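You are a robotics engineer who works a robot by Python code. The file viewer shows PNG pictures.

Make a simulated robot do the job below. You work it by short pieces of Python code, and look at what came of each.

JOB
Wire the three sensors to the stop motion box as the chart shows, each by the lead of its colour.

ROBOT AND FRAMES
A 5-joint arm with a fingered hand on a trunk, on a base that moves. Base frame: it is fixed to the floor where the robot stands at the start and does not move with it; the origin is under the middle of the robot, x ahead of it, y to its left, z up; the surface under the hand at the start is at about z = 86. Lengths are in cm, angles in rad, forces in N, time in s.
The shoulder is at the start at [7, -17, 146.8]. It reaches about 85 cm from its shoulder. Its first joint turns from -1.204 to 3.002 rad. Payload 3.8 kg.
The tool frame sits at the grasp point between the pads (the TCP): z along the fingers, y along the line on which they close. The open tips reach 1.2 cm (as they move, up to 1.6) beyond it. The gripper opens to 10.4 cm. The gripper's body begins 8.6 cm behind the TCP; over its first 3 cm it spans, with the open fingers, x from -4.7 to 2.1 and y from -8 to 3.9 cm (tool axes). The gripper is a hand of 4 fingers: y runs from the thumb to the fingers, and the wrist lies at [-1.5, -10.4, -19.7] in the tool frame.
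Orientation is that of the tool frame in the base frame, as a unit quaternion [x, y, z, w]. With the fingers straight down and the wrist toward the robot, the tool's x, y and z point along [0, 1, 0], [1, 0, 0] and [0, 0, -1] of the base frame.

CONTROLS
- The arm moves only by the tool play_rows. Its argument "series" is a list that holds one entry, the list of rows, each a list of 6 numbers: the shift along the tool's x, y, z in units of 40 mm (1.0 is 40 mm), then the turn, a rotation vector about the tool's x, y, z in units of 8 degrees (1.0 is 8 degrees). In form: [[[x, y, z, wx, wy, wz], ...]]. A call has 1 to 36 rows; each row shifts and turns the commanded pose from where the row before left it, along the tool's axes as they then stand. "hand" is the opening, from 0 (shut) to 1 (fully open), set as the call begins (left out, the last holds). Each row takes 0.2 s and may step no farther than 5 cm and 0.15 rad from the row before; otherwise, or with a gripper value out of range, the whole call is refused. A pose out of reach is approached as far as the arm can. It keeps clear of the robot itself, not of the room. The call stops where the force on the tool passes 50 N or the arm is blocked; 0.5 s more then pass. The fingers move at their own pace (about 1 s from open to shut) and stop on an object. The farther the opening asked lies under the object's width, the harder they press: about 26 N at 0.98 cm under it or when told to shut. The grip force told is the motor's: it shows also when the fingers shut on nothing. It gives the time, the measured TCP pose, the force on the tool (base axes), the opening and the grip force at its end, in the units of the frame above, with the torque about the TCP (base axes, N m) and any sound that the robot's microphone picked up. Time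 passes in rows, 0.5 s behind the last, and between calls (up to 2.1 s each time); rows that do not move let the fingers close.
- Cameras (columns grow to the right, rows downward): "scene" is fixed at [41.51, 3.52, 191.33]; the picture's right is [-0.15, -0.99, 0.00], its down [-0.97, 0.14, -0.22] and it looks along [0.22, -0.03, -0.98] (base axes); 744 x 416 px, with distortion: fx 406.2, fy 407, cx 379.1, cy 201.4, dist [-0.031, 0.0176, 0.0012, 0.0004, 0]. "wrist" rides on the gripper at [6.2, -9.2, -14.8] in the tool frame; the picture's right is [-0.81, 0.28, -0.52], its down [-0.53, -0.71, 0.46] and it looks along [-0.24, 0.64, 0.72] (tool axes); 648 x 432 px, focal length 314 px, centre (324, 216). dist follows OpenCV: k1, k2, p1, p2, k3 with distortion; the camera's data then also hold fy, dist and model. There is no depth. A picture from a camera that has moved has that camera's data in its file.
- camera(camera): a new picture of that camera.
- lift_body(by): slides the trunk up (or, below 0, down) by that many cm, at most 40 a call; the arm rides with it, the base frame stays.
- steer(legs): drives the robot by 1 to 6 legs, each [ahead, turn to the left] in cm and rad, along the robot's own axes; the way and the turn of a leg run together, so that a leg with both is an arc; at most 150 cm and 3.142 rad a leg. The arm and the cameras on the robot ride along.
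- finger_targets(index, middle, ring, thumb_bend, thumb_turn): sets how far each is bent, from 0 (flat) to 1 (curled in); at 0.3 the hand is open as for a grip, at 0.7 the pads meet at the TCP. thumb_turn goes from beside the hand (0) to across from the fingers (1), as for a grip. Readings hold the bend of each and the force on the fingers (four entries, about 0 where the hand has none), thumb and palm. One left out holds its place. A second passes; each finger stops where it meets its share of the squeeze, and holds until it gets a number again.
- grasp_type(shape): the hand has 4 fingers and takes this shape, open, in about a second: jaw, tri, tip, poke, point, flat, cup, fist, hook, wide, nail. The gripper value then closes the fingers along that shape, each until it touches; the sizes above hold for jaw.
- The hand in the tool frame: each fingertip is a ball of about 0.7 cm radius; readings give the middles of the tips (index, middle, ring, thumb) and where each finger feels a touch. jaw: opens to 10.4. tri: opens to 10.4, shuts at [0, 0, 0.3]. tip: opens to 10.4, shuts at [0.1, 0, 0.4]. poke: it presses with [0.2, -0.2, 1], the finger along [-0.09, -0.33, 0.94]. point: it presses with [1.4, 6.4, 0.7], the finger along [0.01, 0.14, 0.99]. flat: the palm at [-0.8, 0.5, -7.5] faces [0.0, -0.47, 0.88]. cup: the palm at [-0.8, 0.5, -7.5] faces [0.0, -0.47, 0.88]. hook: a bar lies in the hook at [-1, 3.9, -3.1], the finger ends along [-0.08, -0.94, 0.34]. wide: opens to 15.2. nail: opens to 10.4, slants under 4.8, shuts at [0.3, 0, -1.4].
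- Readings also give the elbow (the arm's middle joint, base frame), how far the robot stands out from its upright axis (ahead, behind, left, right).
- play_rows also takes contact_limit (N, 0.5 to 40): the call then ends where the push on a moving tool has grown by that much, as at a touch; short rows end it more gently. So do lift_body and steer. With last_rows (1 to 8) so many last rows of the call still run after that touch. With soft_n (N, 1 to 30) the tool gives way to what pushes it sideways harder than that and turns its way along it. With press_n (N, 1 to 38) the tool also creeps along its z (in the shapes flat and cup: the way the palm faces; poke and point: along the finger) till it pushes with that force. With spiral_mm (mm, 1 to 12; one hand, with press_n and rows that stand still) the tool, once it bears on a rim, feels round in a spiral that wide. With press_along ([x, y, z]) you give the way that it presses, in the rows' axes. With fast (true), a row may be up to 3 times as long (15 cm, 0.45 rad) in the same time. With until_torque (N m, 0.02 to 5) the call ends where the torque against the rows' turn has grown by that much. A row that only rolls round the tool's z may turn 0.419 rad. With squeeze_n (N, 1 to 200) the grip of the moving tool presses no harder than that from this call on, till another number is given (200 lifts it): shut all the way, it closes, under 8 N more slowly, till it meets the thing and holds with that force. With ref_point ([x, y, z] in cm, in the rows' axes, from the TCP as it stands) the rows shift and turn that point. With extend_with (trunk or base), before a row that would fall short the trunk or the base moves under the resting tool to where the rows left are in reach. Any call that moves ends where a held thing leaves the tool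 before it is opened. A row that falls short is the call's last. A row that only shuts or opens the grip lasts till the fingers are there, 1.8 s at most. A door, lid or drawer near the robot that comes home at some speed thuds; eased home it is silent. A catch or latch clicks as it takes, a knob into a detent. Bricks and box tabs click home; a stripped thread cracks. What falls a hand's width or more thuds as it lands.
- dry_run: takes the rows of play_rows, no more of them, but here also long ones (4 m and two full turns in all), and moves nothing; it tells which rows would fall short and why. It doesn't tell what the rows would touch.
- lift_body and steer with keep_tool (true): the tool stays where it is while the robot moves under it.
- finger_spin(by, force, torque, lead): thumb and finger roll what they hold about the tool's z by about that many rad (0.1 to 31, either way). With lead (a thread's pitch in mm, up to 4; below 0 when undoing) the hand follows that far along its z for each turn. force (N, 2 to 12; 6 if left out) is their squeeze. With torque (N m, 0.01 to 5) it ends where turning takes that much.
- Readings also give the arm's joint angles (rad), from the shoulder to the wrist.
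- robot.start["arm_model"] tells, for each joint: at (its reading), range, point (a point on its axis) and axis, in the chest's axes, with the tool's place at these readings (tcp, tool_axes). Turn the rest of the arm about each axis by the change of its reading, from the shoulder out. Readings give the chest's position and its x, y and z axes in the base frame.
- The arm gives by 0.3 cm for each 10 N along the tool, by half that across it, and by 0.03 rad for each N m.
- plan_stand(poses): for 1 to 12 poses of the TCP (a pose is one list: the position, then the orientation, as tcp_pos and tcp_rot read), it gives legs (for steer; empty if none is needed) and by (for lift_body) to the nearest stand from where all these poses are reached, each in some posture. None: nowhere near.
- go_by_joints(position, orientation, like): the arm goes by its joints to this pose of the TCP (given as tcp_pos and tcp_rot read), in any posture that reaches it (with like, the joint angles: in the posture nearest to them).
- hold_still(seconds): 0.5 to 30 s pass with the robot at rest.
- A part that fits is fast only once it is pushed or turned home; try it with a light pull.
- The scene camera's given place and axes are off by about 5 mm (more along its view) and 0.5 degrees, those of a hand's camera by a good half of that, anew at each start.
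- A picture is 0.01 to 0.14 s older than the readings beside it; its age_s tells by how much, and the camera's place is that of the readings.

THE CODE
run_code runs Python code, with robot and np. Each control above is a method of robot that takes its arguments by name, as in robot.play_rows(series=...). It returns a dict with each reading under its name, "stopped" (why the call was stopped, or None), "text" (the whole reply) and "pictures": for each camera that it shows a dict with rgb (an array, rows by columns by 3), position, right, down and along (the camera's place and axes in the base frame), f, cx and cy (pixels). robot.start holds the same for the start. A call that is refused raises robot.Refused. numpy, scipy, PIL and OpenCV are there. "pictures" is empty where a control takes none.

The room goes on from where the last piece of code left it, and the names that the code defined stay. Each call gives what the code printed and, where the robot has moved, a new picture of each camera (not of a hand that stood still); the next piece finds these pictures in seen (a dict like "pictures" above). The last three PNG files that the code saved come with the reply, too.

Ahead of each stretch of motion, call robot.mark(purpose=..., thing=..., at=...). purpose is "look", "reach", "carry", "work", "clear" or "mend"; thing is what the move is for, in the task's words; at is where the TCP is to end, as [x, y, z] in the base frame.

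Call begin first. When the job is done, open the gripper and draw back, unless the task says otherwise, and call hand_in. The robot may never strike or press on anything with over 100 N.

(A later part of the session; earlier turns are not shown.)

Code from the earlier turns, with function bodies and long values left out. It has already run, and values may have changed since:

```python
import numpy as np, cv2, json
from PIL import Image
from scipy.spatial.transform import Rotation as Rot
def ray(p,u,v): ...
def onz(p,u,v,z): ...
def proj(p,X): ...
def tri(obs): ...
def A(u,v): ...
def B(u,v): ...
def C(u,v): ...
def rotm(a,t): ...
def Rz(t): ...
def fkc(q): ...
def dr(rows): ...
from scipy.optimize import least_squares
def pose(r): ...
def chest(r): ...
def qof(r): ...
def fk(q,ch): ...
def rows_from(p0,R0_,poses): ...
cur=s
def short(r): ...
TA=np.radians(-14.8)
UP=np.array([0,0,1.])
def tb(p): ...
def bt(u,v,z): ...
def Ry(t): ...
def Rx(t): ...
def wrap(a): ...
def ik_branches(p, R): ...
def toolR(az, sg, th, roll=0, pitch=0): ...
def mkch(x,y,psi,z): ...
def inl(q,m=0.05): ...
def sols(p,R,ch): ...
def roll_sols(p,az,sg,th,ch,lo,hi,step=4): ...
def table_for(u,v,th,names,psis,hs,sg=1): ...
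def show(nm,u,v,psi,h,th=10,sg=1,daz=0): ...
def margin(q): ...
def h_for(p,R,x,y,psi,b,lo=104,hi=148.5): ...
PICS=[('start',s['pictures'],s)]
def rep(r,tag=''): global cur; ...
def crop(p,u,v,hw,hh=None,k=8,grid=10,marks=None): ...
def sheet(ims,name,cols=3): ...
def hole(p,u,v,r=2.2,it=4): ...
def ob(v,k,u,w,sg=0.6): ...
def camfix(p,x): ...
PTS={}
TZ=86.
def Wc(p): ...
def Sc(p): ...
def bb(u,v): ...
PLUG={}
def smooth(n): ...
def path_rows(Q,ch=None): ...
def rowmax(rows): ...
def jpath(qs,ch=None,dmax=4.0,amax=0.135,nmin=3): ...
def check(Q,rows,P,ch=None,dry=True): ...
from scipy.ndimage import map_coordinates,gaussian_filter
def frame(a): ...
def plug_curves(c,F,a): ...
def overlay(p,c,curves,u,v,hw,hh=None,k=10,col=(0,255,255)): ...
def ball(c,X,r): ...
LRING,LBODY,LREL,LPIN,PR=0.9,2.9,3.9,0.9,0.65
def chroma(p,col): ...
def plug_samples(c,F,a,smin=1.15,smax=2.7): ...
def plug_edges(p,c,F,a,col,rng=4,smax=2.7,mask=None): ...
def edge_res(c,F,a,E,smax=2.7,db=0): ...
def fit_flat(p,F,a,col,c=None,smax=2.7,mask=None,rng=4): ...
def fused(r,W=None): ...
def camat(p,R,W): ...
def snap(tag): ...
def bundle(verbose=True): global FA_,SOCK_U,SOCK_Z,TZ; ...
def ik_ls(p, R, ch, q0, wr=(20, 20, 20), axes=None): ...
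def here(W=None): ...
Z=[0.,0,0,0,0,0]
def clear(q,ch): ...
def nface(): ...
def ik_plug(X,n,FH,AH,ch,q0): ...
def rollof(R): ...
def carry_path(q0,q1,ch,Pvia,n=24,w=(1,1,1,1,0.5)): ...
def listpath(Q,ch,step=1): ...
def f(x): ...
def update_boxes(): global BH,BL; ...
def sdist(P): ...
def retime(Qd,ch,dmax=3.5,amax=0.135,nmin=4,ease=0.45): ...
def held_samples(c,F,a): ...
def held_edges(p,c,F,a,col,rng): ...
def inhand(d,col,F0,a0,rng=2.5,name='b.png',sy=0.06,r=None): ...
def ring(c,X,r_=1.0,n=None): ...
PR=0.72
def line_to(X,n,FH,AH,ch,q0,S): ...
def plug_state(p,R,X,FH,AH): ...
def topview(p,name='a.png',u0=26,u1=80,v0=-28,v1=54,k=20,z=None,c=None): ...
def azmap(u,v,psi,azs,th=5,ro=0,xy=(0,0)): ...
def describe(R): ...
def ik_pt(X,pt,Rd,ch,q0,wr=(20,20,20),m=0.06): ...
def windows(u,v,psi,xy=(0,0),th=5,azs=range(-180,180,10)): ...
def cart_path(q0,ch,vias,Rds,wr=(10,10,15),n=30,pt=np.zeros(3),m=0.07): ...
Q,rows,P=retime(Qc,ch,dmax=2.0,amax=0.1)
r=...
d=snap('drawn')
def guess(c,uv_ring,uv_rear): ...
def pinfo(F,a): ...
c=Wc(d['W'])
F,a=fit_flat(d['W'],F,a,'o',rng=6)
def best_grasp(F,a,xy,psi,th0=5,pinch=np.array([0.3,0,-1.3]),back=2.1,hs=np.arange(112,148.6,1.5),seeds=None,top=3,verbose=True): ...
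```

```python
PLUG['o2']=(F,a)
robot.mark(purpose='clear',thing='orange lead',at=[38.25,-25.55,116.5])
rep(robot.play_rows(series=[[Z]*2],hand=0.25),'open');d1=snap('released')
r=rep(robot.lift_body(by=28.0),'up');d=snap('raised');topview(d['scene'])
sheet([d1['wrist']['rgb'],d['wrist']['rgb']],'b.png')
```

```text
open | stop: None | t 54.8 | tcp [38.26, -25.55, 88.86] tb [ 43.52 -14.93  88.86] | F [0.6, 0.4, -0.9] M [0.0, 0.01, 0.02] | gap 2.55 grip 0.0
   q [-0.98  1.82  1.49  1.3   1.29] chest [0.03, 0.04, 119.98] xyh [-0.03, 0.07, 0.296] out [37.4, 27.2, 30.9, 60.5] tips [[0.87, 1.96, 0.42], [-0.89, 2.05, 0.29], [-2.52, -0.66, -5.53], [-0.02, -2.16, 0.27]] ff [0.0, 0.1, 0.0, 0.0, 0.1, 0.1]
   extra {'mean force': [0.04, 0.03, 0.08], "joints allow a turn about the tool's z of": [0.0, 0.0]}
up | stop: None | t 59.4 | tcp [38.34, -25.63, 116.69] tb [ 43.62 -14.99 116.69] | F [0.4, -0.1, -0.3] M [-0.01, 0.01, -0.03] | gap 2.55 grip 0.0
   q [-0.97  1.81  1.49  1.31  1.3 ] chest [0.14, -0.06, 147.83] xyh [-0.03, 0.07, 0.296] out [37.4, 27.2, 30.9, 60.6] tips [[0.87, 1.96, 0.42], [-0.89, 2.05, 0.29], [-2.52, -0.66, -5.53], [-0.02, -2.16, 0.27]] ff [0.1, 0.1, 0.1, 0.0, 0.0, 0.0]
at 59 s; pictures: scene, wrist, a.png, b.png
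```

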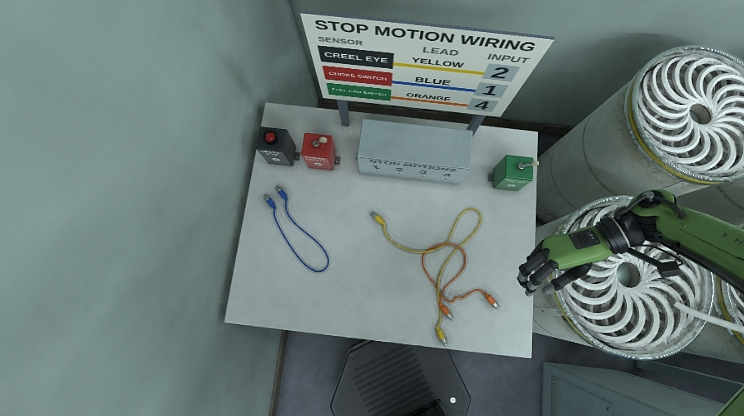

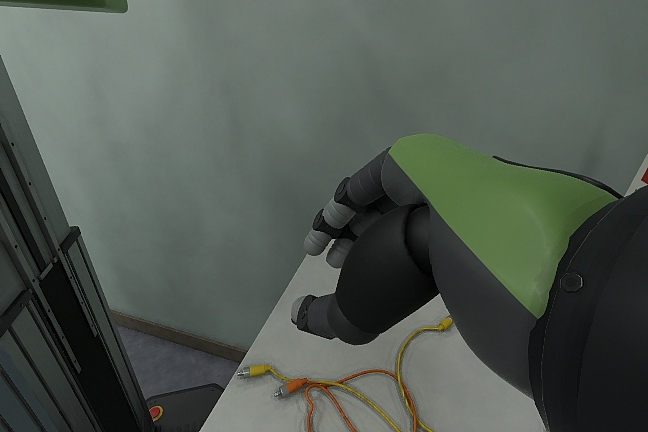

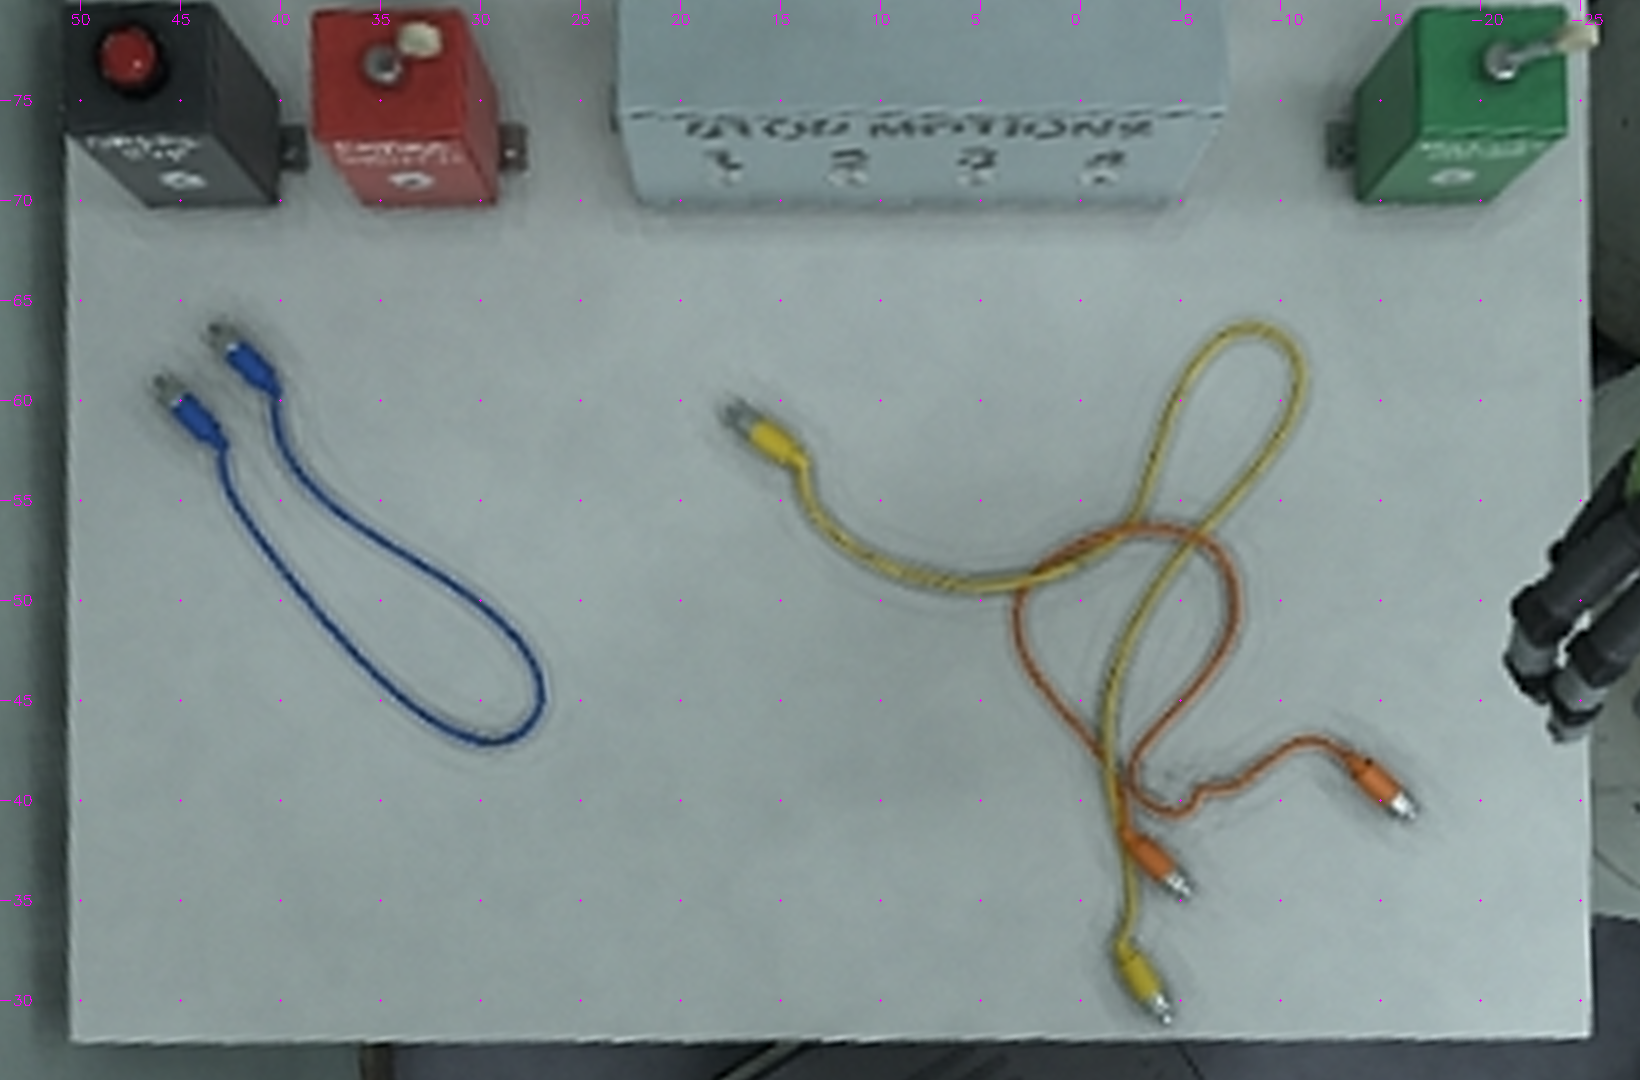

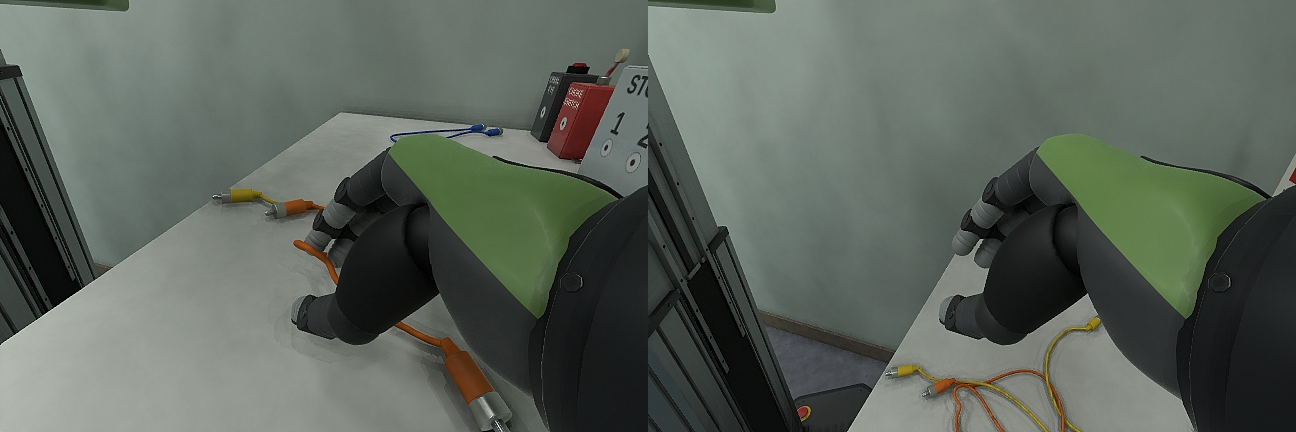

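```python
def scene_plug(S,col,u,v,az,show=None):
    # plug pose from the scene picture: moments of its coloured barrel
    c=Sc(S);m=chroma(S,col);x=np.array([u,v,np.radians(az)])
    U,V=np.meshgrid(np.arange(-2.2,2.21,0.1),np.arange(-1.3,1.31,0.1))
    def tmpl(U,V): return ((np.abs(V)<0.68)&(U<0.6)&(U>-1.4)).astype(float)+((np.abs(V)<0.33)&(U<=-1.4))
    Tm=gaussian_filter(tmpl(U,V),2.2);Tm-=Tm.mean()
    def f(x):
        a=np.array([np.cos(x[2]+TA),np.sin(x[2]+TA),0]);l=np.cross(UP,a);P=proj(c,(bt(x[0],x[1],TZ+PR)+U[...,None]*a+V[...,None]*l).reshape(-1,3))
        g=map_coordinates(m,[P[:,1],P[:,0]],order=1).reshape(U.shape);g=g-g.mean();return (g/np.linalg.norm(g)-Tm/np.linalg.norm(Tm)).ravel()
    so=least_squares(f,x,diff_step=None,x_scale=[1,1,.5]);x=so.x;a=np.array([np.cos(x[2]+TA),np.sin(x[2]+TA),0]);F=bt(x[0],x[1],TZ+PR)+a*1.5
    print('  scene',pinfo(F,a),'misfit %.2f'%so.cost);return F,a
scene_plug(d['scene'],'o',40.5,-15.2,-132)
d=snap('raised2');PLUG['o2']=scene_plug(d['scene'],'o',40.5,-15.2,-132)
PLUG['o1']=scene_plug(d['scene'],'o',36.7,-4,-132);PLUG['y2']=scene_plug(d['scene'],'y',31,-3.1,-145);PLUG['y1']=scene_plug(d['scene'],'y',58.2,15.8,57)
for psi in(-30,-20,5,11,17): best_grasp(*PLUG['o2'],(0,0),psi,top=2,hs=np.arange(106,148.6,1.5))
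print('y2');best_grasp(*PLUG['y2'],(0,0),17);print('o1');best_grasp(*PLUG['o1'],(0,0),17);
```

```text
scene centre [ 40.53 -15.14] az -132.5 misfit 0.01
  scene centre [ 40.53 -15.15] az -132.4 misfit 0.01
  scene centre [36.77 -3.86] az -132.2 misfit 0.03
  scene centre [30.78 -3.22] az -148.4 misfit 0.01
  scene centre [58.22 15.77] az 53.8 misfit 0.01
   psi -30 cost 3.6 h 140.5 [ 0.63 -0.25  0.63 -1.9  -2.57] err(roll,th,yaw) [ 1.59  3.23 -9.17] margin 0.10
   psi -30 cost 4.0 h 142.0 [ 0.68 -0.25  0.5  -1.81 -2.58] err(roll,th,yaw) [  2.06   3.07 -10.09] margin 0.15
   psi -20 cost 6.8 h 142.0 [ 0.59 -0.14  0.67 -1.95 -2.62] err(roll,th,yaw) [  1.95   7.52 -17.82] margin 0.06
   psi -20 cost 7.0 h 143.5 [ 0.61 -0.13  0.57 -1.86 -2.64] err(roll,th,yaw) [  2.37   6.62 -18.84] margin 0.14
   psi 5 cost 2.9 h 122.5 [-1.09  2.4   1.84  0.71  0.63] err(roll,th,yaw) [-2.13 -0.98  6.15] margin 0.06
   psi 5 cost 3.9 h 124.0 [-1.09  2.35  1.9   0.55  0.59] err(roll,th,yaw) [ 1.53 -5.37  8.17] margin 0.06
   psi 11 cost 10.3 h 127.0 [-1.09  1.95  1.88  0.5   0.56] err(roll,th,yaw) [ -5.34 -10.79  23.19] margin 0.06
   psi 11 cost 11.0 h 128.5 [-1.09  1.9   1.97  0.26  0.53] err(roll,th,yaw) [  1.41 -14.    27.72] margin 0.06
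   psi 17 cost 14.3 h 131.5 [-1.09  1.57  1.88  0.33  0.42] err(roll,th,yaw) [ -3.8  -18.22  34.45] margin 0.06
   psi 17 cost 16.1 h 130.0 [-1.09  1.61  1.8   0.55  0.43] err(roll,th,yaw) [-10.27 -17.53  29.31] margin 0.06
y2
   psi 17 cost 0.8 h 121.0 [-1.02  2.27  2.35  0.13  0.9 ] err(roll,th,yaw) [-0.01  1.26 -1.84] margin 0.14
   psi 17 cost 3.9 h 119.5 [-0.99  2.37  2.29  0.31  0.93] err(roll,th,yaw) [-0.31  5.93 -8.31] margin 0.16
   psi 17 cost 6.0 h 118.0 [-0.97  2.44  2.26  0.43  0.95] err(roll,th,yaw) [ -0.57   9.26 -12.64] margin 0.13
o1
   psi 17 cost 0.1 h 121.0 [-1.01  2.4   2.11  0.44  0.77] err(roll,th,yaw) [ 0.03 -0.08  0.06] margin 0.14
   psi 17 cost 2.9 h 119.5 [-1.01  2.47  2.06  0.59  0.81] err(roll,th,yaw) [-1.53  4.51 -3.35] margin 0.10
   psi 17 cost 4.4 h 122.5 [-1.02  2.29  2.19  0.23  0.71] err(roll,th,yaw) [ 2.2  -6.72  6.04] margin 0.13
at 59 s; pictures: none, as the robot has not moved
```

```python
FHn=np.array([0.3+2.1,0,-1.3+0.18]);AHn=np.array([np.cos(.087),0,np.sin(.087)])
def ins_opts(k,xy,psi,hs,FH=FHn,AH=AHn,seeds=([-1.0,1.95,1.23,0.72,-1.96],[0.4,0.5,1.1,-1.7,2.05]),sos=(0,5)):
    for h in hs:
        ch_=mkch(xy[0],xy[1],np.radians(psi),h)
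        for q0 in seeds:
            L_=[];qq=np.array(q0)
            for so_ in sos:
                qq,e=ik_plug(PTS[k]-nface()*so_,nface(),FH,AH,ch_,qq)
                if e>0.02 or margin(qq)<0.02: break
                L_.append((qq,rollof(fk(qq,ch_)[1])))
            if len(L_)==len(sos): print('     ',k,'psi',psi,'h',h,L_[0][0],'roll',[round(x[1]) for x in L_],'margin %.2f'%min(margin(x[0]) for x in L_))
for psi in(-2,0,2,4):
    o=best_grasp(*PLUG['o2'],(0,0),psi,top=1,hs=np.arange(106,126,0.75));ins_opts('green',(0,0),psi,[112,116,120,124],seeds=([-1.0,2.2,1.23,0.72,-1.8],))
ins_opts('green',(0,0),17,[122,124,126,134,140])
```

```text
psi -2 cost 3.8 h 112.8 [-0.8   2.51  1.97  0.77  0.74] err(roll,th,yaw) [-0.59 -5.38  8.82] margin 0.06
   psi 0 cost 2.5 h 116.5 [-0.92  2.51  1.92  0.75  0.69] err(roll,th,yaw) [-0.86 -2.95  5.86] margin 0.06
   psi 2 cost 1.3 h 120.2 [-1.03  2.51  1.88  0.71  0.62] err(roll,th,yaw) [ 0.24 -2.    2.51] margin 0.06
      green psi 2 h 112 [-0.96  2.51  1.23  0.87 -1.75] roll [56, 66] margin 0.05
      green psi 2 h 116 [-1.05  2.54  1.23  0.79 -1.76] roll [53, 61] margin 0.03
   psi 4 cost 1.3 h 122.5 [-1.09  2.45  1.86  0.68  0.6 ] err(roll,th,yaw) [ 0.02 -1.7   3.37] margin 0.06
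      green psi 4 h 112 [-0.94  2.43  1.24  0.88 -1.78] roll [59, 71] margin 0.13
      green psi 4 h 116 [-1.03  2.46  1.24  0.79 -1.78] roll [56, 65] margin 0.10
      green psi 4 h 120 [-1.12  2.5   1.23  0.72 -1.77] roll [52, 60] margin 0.03
      green psi 17 h 122 [-1.04  2.03  1.2   0.79 -1.96] roll [65, 79] margin 0.11
      green psi 17 h 124 [-1.1   2.07  1.21  0.73 -1.95] roll [61, 74] margin 0.05
      green psi 17 h 134 [ 0.45  0.56  1.2  -1.78  1.87] roll [8, 5] margin 0.09
      green psi 17 h 140 [ 0.45  0.52  1.   -1.58  1.89] roll [10, 8] margin 0.29
at 59 s; pictures: none, as the robot has not moved
```

```python
F,a=PLUG['o2']
robot.mark(purpose='mend',thing='orange lead plug: pick it up again',at=[float(x) for x in F-a*2.1])
rep(robot.grasp_type(shape='nail'),'nail');d0=snap('nail open')
rep(robot.steer(legs=[[0,float(np.radians(3.3)-cur['robot x, y, heading'][2])]]),'turn')
p,R,q,ch=here();psi=np.degrees(np.arctan2(ch[1][1,0],ch[1][0,0]))
o=best_grasp(F,a,ch[0][:2],psi,top=1,hs=np.arange(116,126,0.5));hg,qg=o[0][1:3]
Q,rows,P=jpath([q,qg],ch);check(Q,rows,P,ch,dry=False)
rep(robot.play_rows(series=[rows],hand=0.25),'swing');d=snap('nail high');print(cur['bend'])
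Image.fromarray(crop(d['W'],340,255,80,80,7,20)).save('b.png')
```

```text
nail | stop: None | t 60.3 | tcp [38.34, -25.6, 116.74] tb [ 43.61 -14.96 116.74] | F [-0.1, 0.6, 0.3] M [0.04, 0.0, 0.02] | gap 9.73 grip 0.0
   q [-0.97  1.81  1.49  1.31  1.3 ] chest [0.1, -0.03, 147.83] xyh [-0.03, 0.07, 0.296] out [37.4, 27.2, 30.9, 60.6] tips [[0.11, 5.84, 0.22], [-0.83, -0.36, -4.15], [-2.52, -0.66, -5.53], [-0.03, -5.8, 0.24]] ff [0.0, 0.0, 0.1, 0.0, 0.0, 0.0]
turn | stop: None | t 63.4 | tcp [31.14, -33.85, 116.88] tb [ 38.75 -24.77 116.88] | F [-0.5, -0.9, -0.5] M [0.01, 0.02, 0.01] | gap 9.75 grip 0.0
   q [-0.98  1.81  1.49  1.3   1.3 ] chest [-0.09, -0.05, 148.07] xyh [-0.07, -0.03, 0.062] out [37.3, 27.2, 30.9, 60.5] tips [[0.03, 5.7, 0.23], [-0.77, -0.33, -4.67], [-2.52, -0.66, -5.53], [-0.03, -5.83, 0.07]] ff [0.0, 0.0, 0.0, 0.0, 0.0, 0.0]
   psi 3.7557048672319766 cost 0.5 h 122.0 [-1.09  2.49  1.84  0.71  0.61] err(roll,th,yaw) [ 0.01 -0.61  1.19] margin 0.06
rows 11 max [1.36 0.13] min clear (12.09, 0) min margin 0.06 tcp z min 111.7
swing | stop: None | t 67.6 | tcp [36.18, -24.64, 111.62] tb [ 41.27 -14.58 111.62] | F [-0.5, -0.7, 0.3] M [-0.05, -0.01, -0.01] | gap 2.65 grip 0.1
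   q [-1.09  2.49  1.83  0.72  0.61] chest [0.02, 0.06, 148.05] xyh [-0.07, -0.03, 0.06] out [48.2, 27.2, 30.9, 44.4] tips [[0.2, 1.95, -1.38], [-0.77, -0.33, -4.67], [-2.52, -0.66, -5.53], [0.14, -2.09, -1.47]] ff [0.1, 0.0, 0.0, 0.0, 0.0, 0.1]
   extra {"joints allow a turn about the tool's z of": [0.0, 0.0]}
[0.71, 0.93, 0.95, 0.5, 1.0]
at 68 s; pictures: scene, wrist, b.png
```

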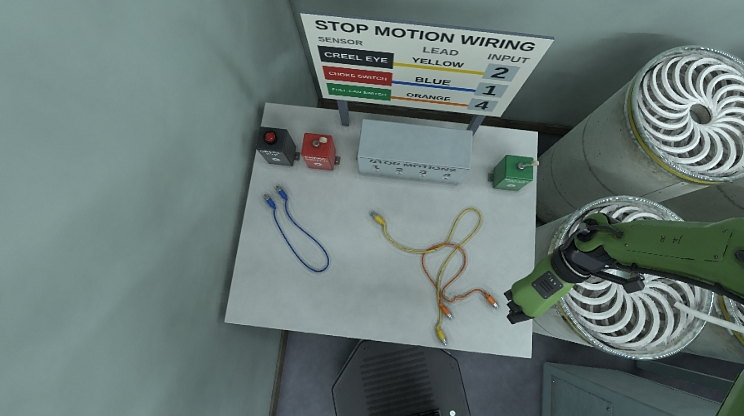

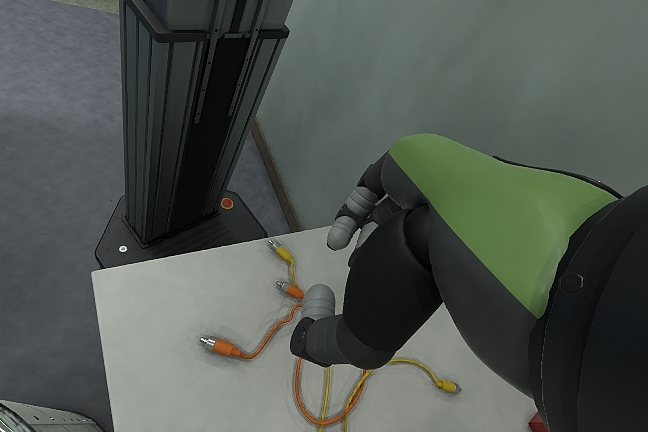

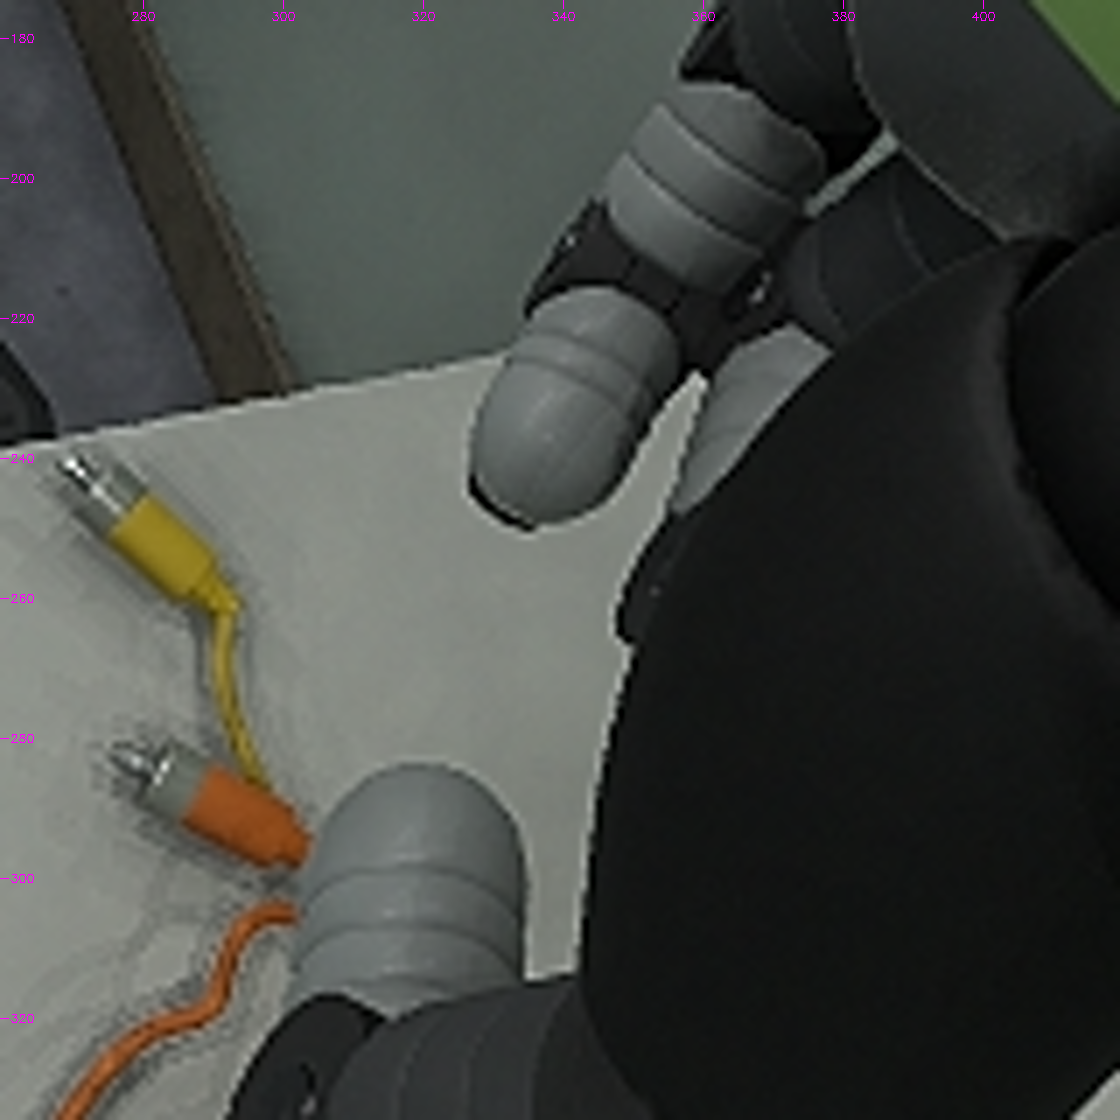

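```python
PR=0.69
F,a=fit_flat(d['W'],F,a,'o');print(pinfo(F,a))
robot.mark(purpose='mend',thing='orange lead plug: pick it up again',at=[float(x) for x in F-a*2.1])
r=rep(robot.lift_body(by=float(88.2-d['pose'][0][2])),'down');d=snap('nail over o2')
F,a=fit_flat(d['W'],F,a,'o',smax=2.0);print(pinfo(F,a));PLUG['o2']=(F,a)
p,R=d['pose'];c=Wc(d['W']);T=np.array(cur['fingertips']);mid=p+R@((T[0]+T[3])/2)
print('pinch behind front %.2f side %.2f height %.2f'%((F-mid)@a,np.cross(a,mid-F)[2],mid[2]-TZ),describe(R))
cv=plug_curves(c,F,a)+[ball(c,p+R@t,0.7) for t in T[[0,1,3]]]
sheet([crop(d['W'],315,275,60,60,7),overlay(d['W'],c,cv,315,275,60,60,7)],'b.png')
```

```text
fit [ 34.13 -25.94  86.9 ] az -144.2 n 27 rms 0.05 db -0.25
centre [ 40.58 -15.2 ] az -129.4
down | stop: None | t 70.9 | tcp [36.18, -24.53, 88.25] tb [ 41.25 -14.47  88.25] | F [-0.7, 0.5, -0.1] M [0.0, 0.02, -0.03] | gap 2.65 grip 0.1
   q [-1.09  2.49  1.84  0.71  0.6 ] chest [0.0, 0.01, 124.51] xyh [-0.07, -0.03, 0.06] out [48.0, 27.2, 30.9, 44.6] tips [[0.2, 1.95, -1.38], [-0.77, -0.33, -4.67], [-2.52, -0.66, -5.53], [0.14, -2.09, -1.47]] ff [0.0, 0.1, 0.0, 0.1, 0.1, 0.0]
  fit [ 34.22 -25.92  86.9 ] az -141.8 n 27 rms 0.14 db -0.18
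centre [ 40.61 -15.12] az -127.0
pinch behind front 2.33 side 0.20 height 3.42 [-133.7    4.2    0.1]
at 71 s; pictures: scene, wrist, b.png
```

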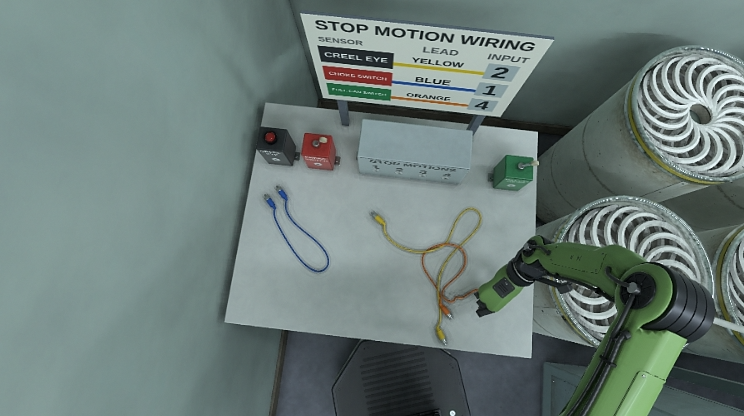

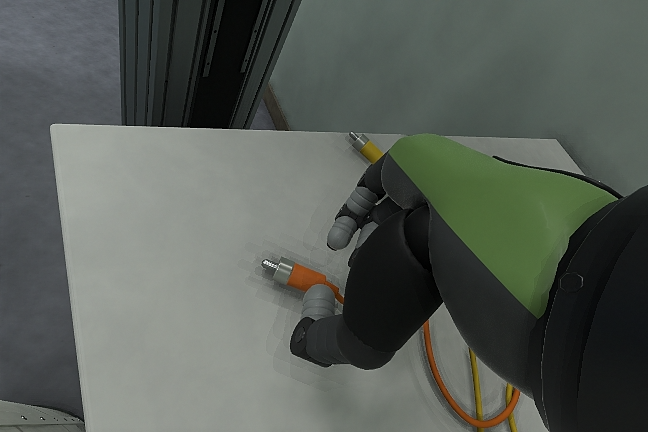

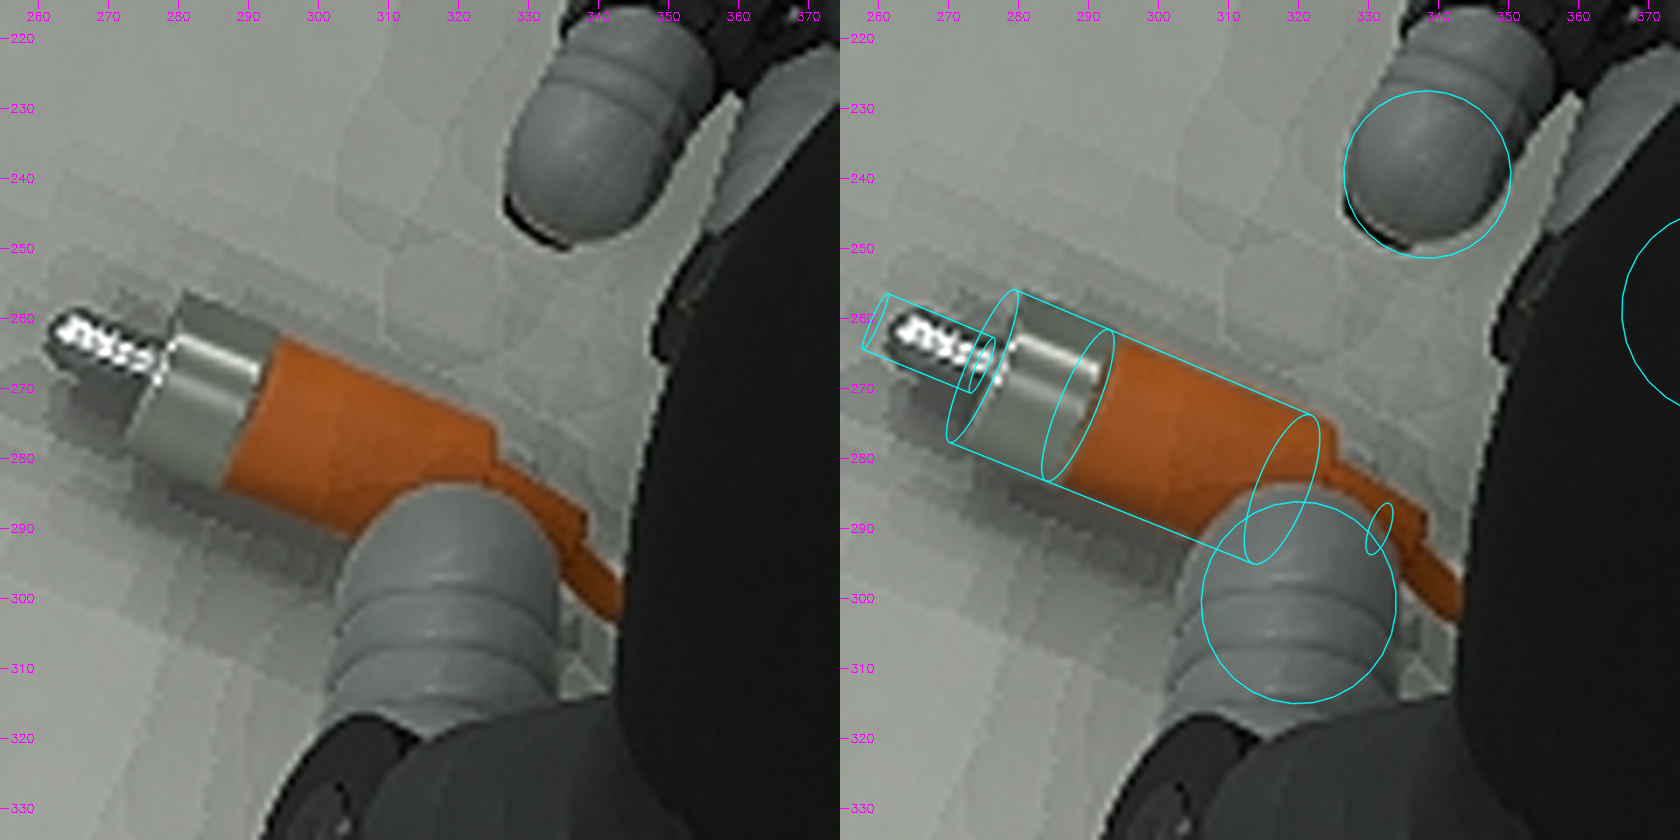

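```python
RB,RR=0.68,0.73
def fit_free(Ws,F,a,col,smaxs,rng=4,zs=0.08,verbose=True):
    x=np.r_[F,np.arctan2(a[1],a[0]),np.arcsin(a[2])]
    mk=lambda x:(x[:3],np.array([np.cos(x[3])*np.cos(x[4]),np.sin(x[3])*np.cos(x[4]),np.sin(x[4])]))
    cs=[Wc(W) for W in Ws]
    for rg in(rng,3,2):
        Es=[plug_edges(W,c,*mk(x),col,rg,sm) for W,c,sm in zip(Ws,cs,smaxs)]
        def f(x):
            F,a=mk(x);low=min(F[2]-RR*np.cos(x[4]),(F-a*LBODY)[2]-RB*np.cos(x[4]))
            return np.concatenate([edge_res(c,F,a,E,sm,0.0)/0.2 for c,E,sm in zip(cs,Es,smaxs)]+[[(low-TZ)/zs,x[4]/0.15]])
        so=least_squares(f,x,loss='soft_l1',f_scale=1.5);x=so.x
    F,a=mk(x)
    if verbose: print('  free fit',pinfo(F,a),'front z %.2f pitch %.1f cost %.1f'%(F[2],np.degrees(x[4]),so.cost),[len(E) for E in Es])
    return F,a
Wa,Wb=PICS[-2][1]['W'],PICS[-1][1]['W']
fit_free([Wa],F,a,'o',[2.7]);fit_free([Wb],F,a,'o',[2.0]);F2,a2=fit_free([Wa,Wb],F,a,'o',[2.7,2.0])
sheet([overlay(Wa,Wc(Wa),plug_curves(Wc(Wa),F2,a2),222,347,30,25,14),overlay(Wb,Wc(Wb),plug_curves(Wc(Wb),F2,a2),300,277,47,39,9)],'b.png')
```

```text
free fit centre [ 40.56 -15.19] az -129.3 front z 86.83 pitch 1.0 cost 12.5 [27]
  free fit centre [ 40.62 -14.97] az -129.8 front z 86.59 pitch -5.9 cost 6.6 [27]
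  free fit centre [ 40.66 -15.16] az -128.5 front z 86.96 pitch -3.0 cost 59.2 [27, 27]
at 71 s; pictures: b.png
```

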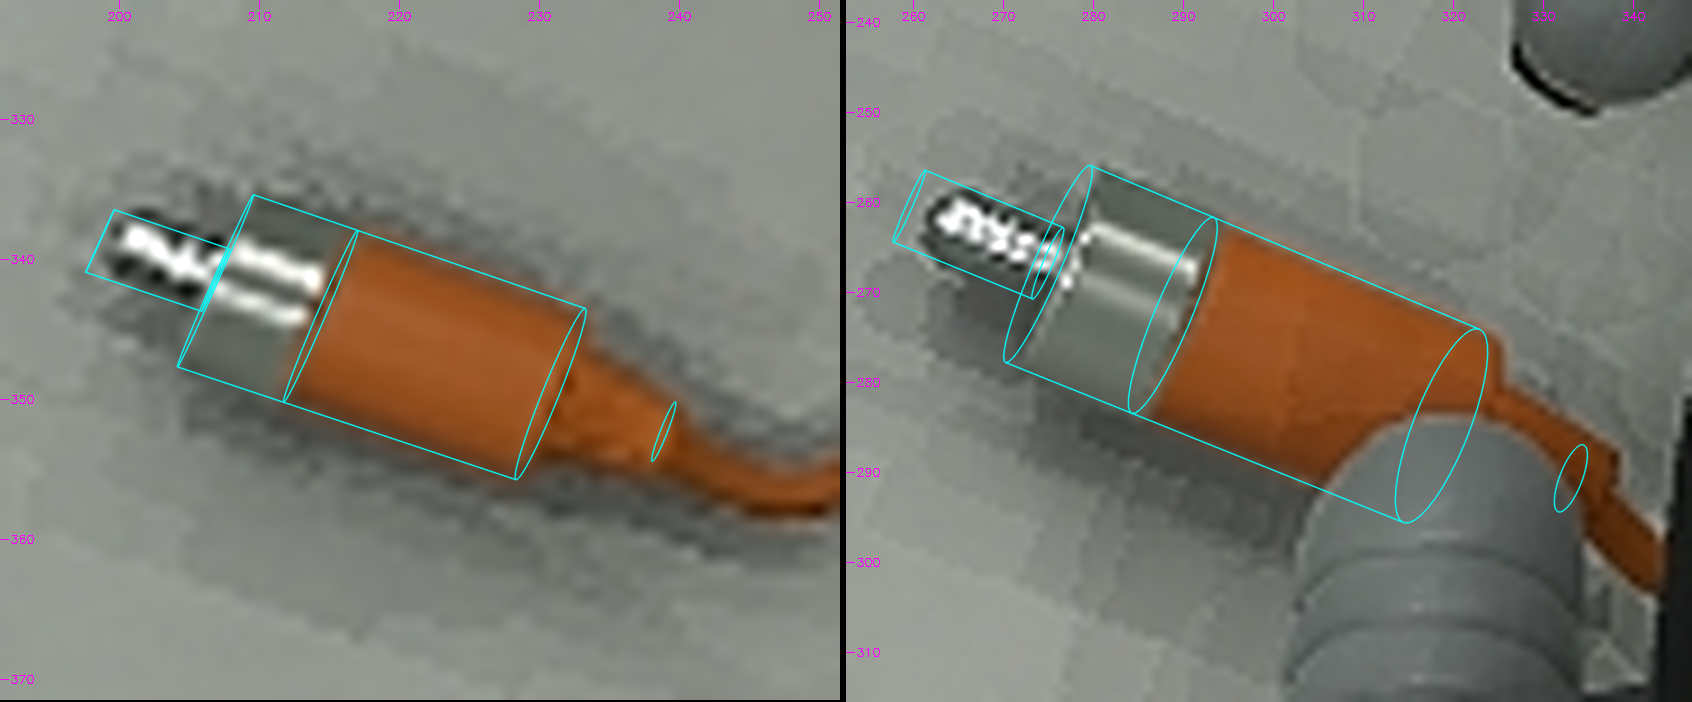

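```python
r=rep(robot.lift_body(by=-2.6,contact_limit=2.0),'down');d=snap('nail at o2')
p,R=d['pose'];c=Wc(d['W']);T=np.array(cur['fingertips']);mid=p+R@((T[0]+T[3])/2);print('height',mid[2]-TZ)
F3,a3=fit_free([d['W']],F2,a2,'o',[1.5])
cv=plug_curves(c,F3,a3)+[ball(c,p+R@t,0.7) for t in T[[0,1,3]]]
sheet([crop(d['W'],320,265,60,60,7),overlay(d['W'],c,cv,320,265,60,60,7)],'b.png')
```

```text
down | stop: None | t 73.0 | tcp [36.35, -24.62, 85.56] tb [ 41.43 -14.52  85.56] | F [-0.1, 0.0, -0.9] M [0.01, 0.02, 0.0] | gap 2.65 grip 0.1
   q [-1.09  2.49  1.84  0.72  0.6 ] chest [0.09, -0.02, 122.07] xyh [-0.07, -0.03, 0.06] out [48.1, 27.2, 30.9, 44.6] tips [[0.2, 1.95, -1.38], [-0.77, -0.33, -4.67], [-2.52, -0.66, -5.53], [0.14, -2.09, -1.47]] ff [0.0, 0.1, 0.1, 0.0, 0.1, 0.0]
height 0.8602396259255016
  free fit centre [ 40.7  -14.92] az -130.4 front z 86.70 pitch -7.5 cost 4.6 [27]
at 73 s; pictures: scene, wrist, b.png
```

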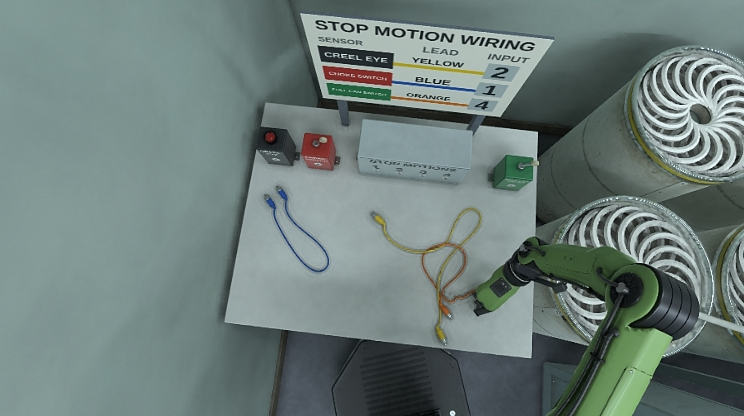

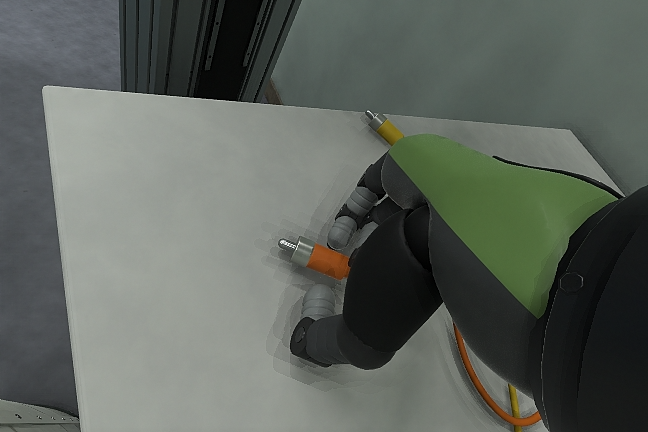

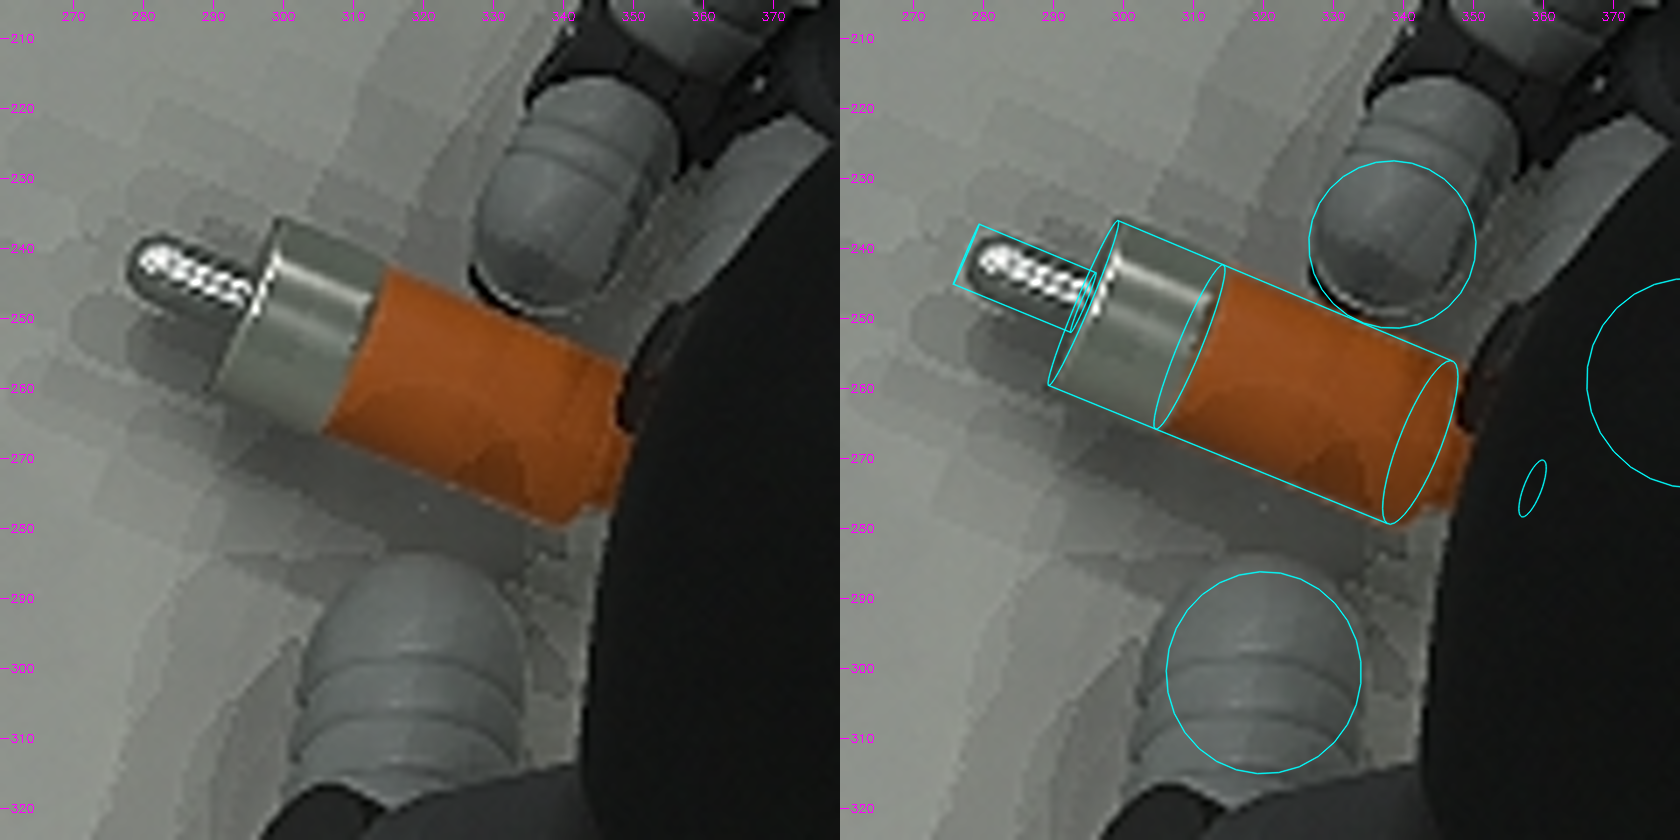

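```python
r=rep(robot.play_rows(series=[[Z]*3],hand=0.0,squeeze_n=10),'pinch');d=snap('nail shut')
Image.fromarray(crop(d['W'],320,260,55,50,12)).save('b.png');print(cur['bend'])
```

```text
pinch | stop: None | t 75.2 | tcp [36.33, -24.63, 85.56] tb [ 41.42 -14.53  85.56] | F [0.4, -0.2, -0.3] M [-0.03, 0.05, -0.01] | gap 0.76 grip 9.8
   q [-1.09  2.49  1.84  0.72  0.6 ] chest [0.08, -0.01, 122.08] xyh [-0.07, -0.03, 0.06] out [48.1, 27.2, 30.9, 44.6] tips [[0.48, 0.96, -1.34], [-0.99, -0.44, -5.66], [-2.47, -0.61, -6.41], [0.25, -1.4, -1.53]] ff [8.3, 0.0, 0.0, 0.0, 8.2, 0.0]
   extra {'mean force': [-0.17, 0.13, -0.03], 'touch': [[0.46, 0.39, -1.43], None, None, [0.29, -0.7, -1.46]], "joints allow a turn about the tool's z of": [0.0, 0.0]}
[0.75, 0.99, 1.0, 0.5, 1.0]
at 75 s; pictures: scene, wrist, b.png
```

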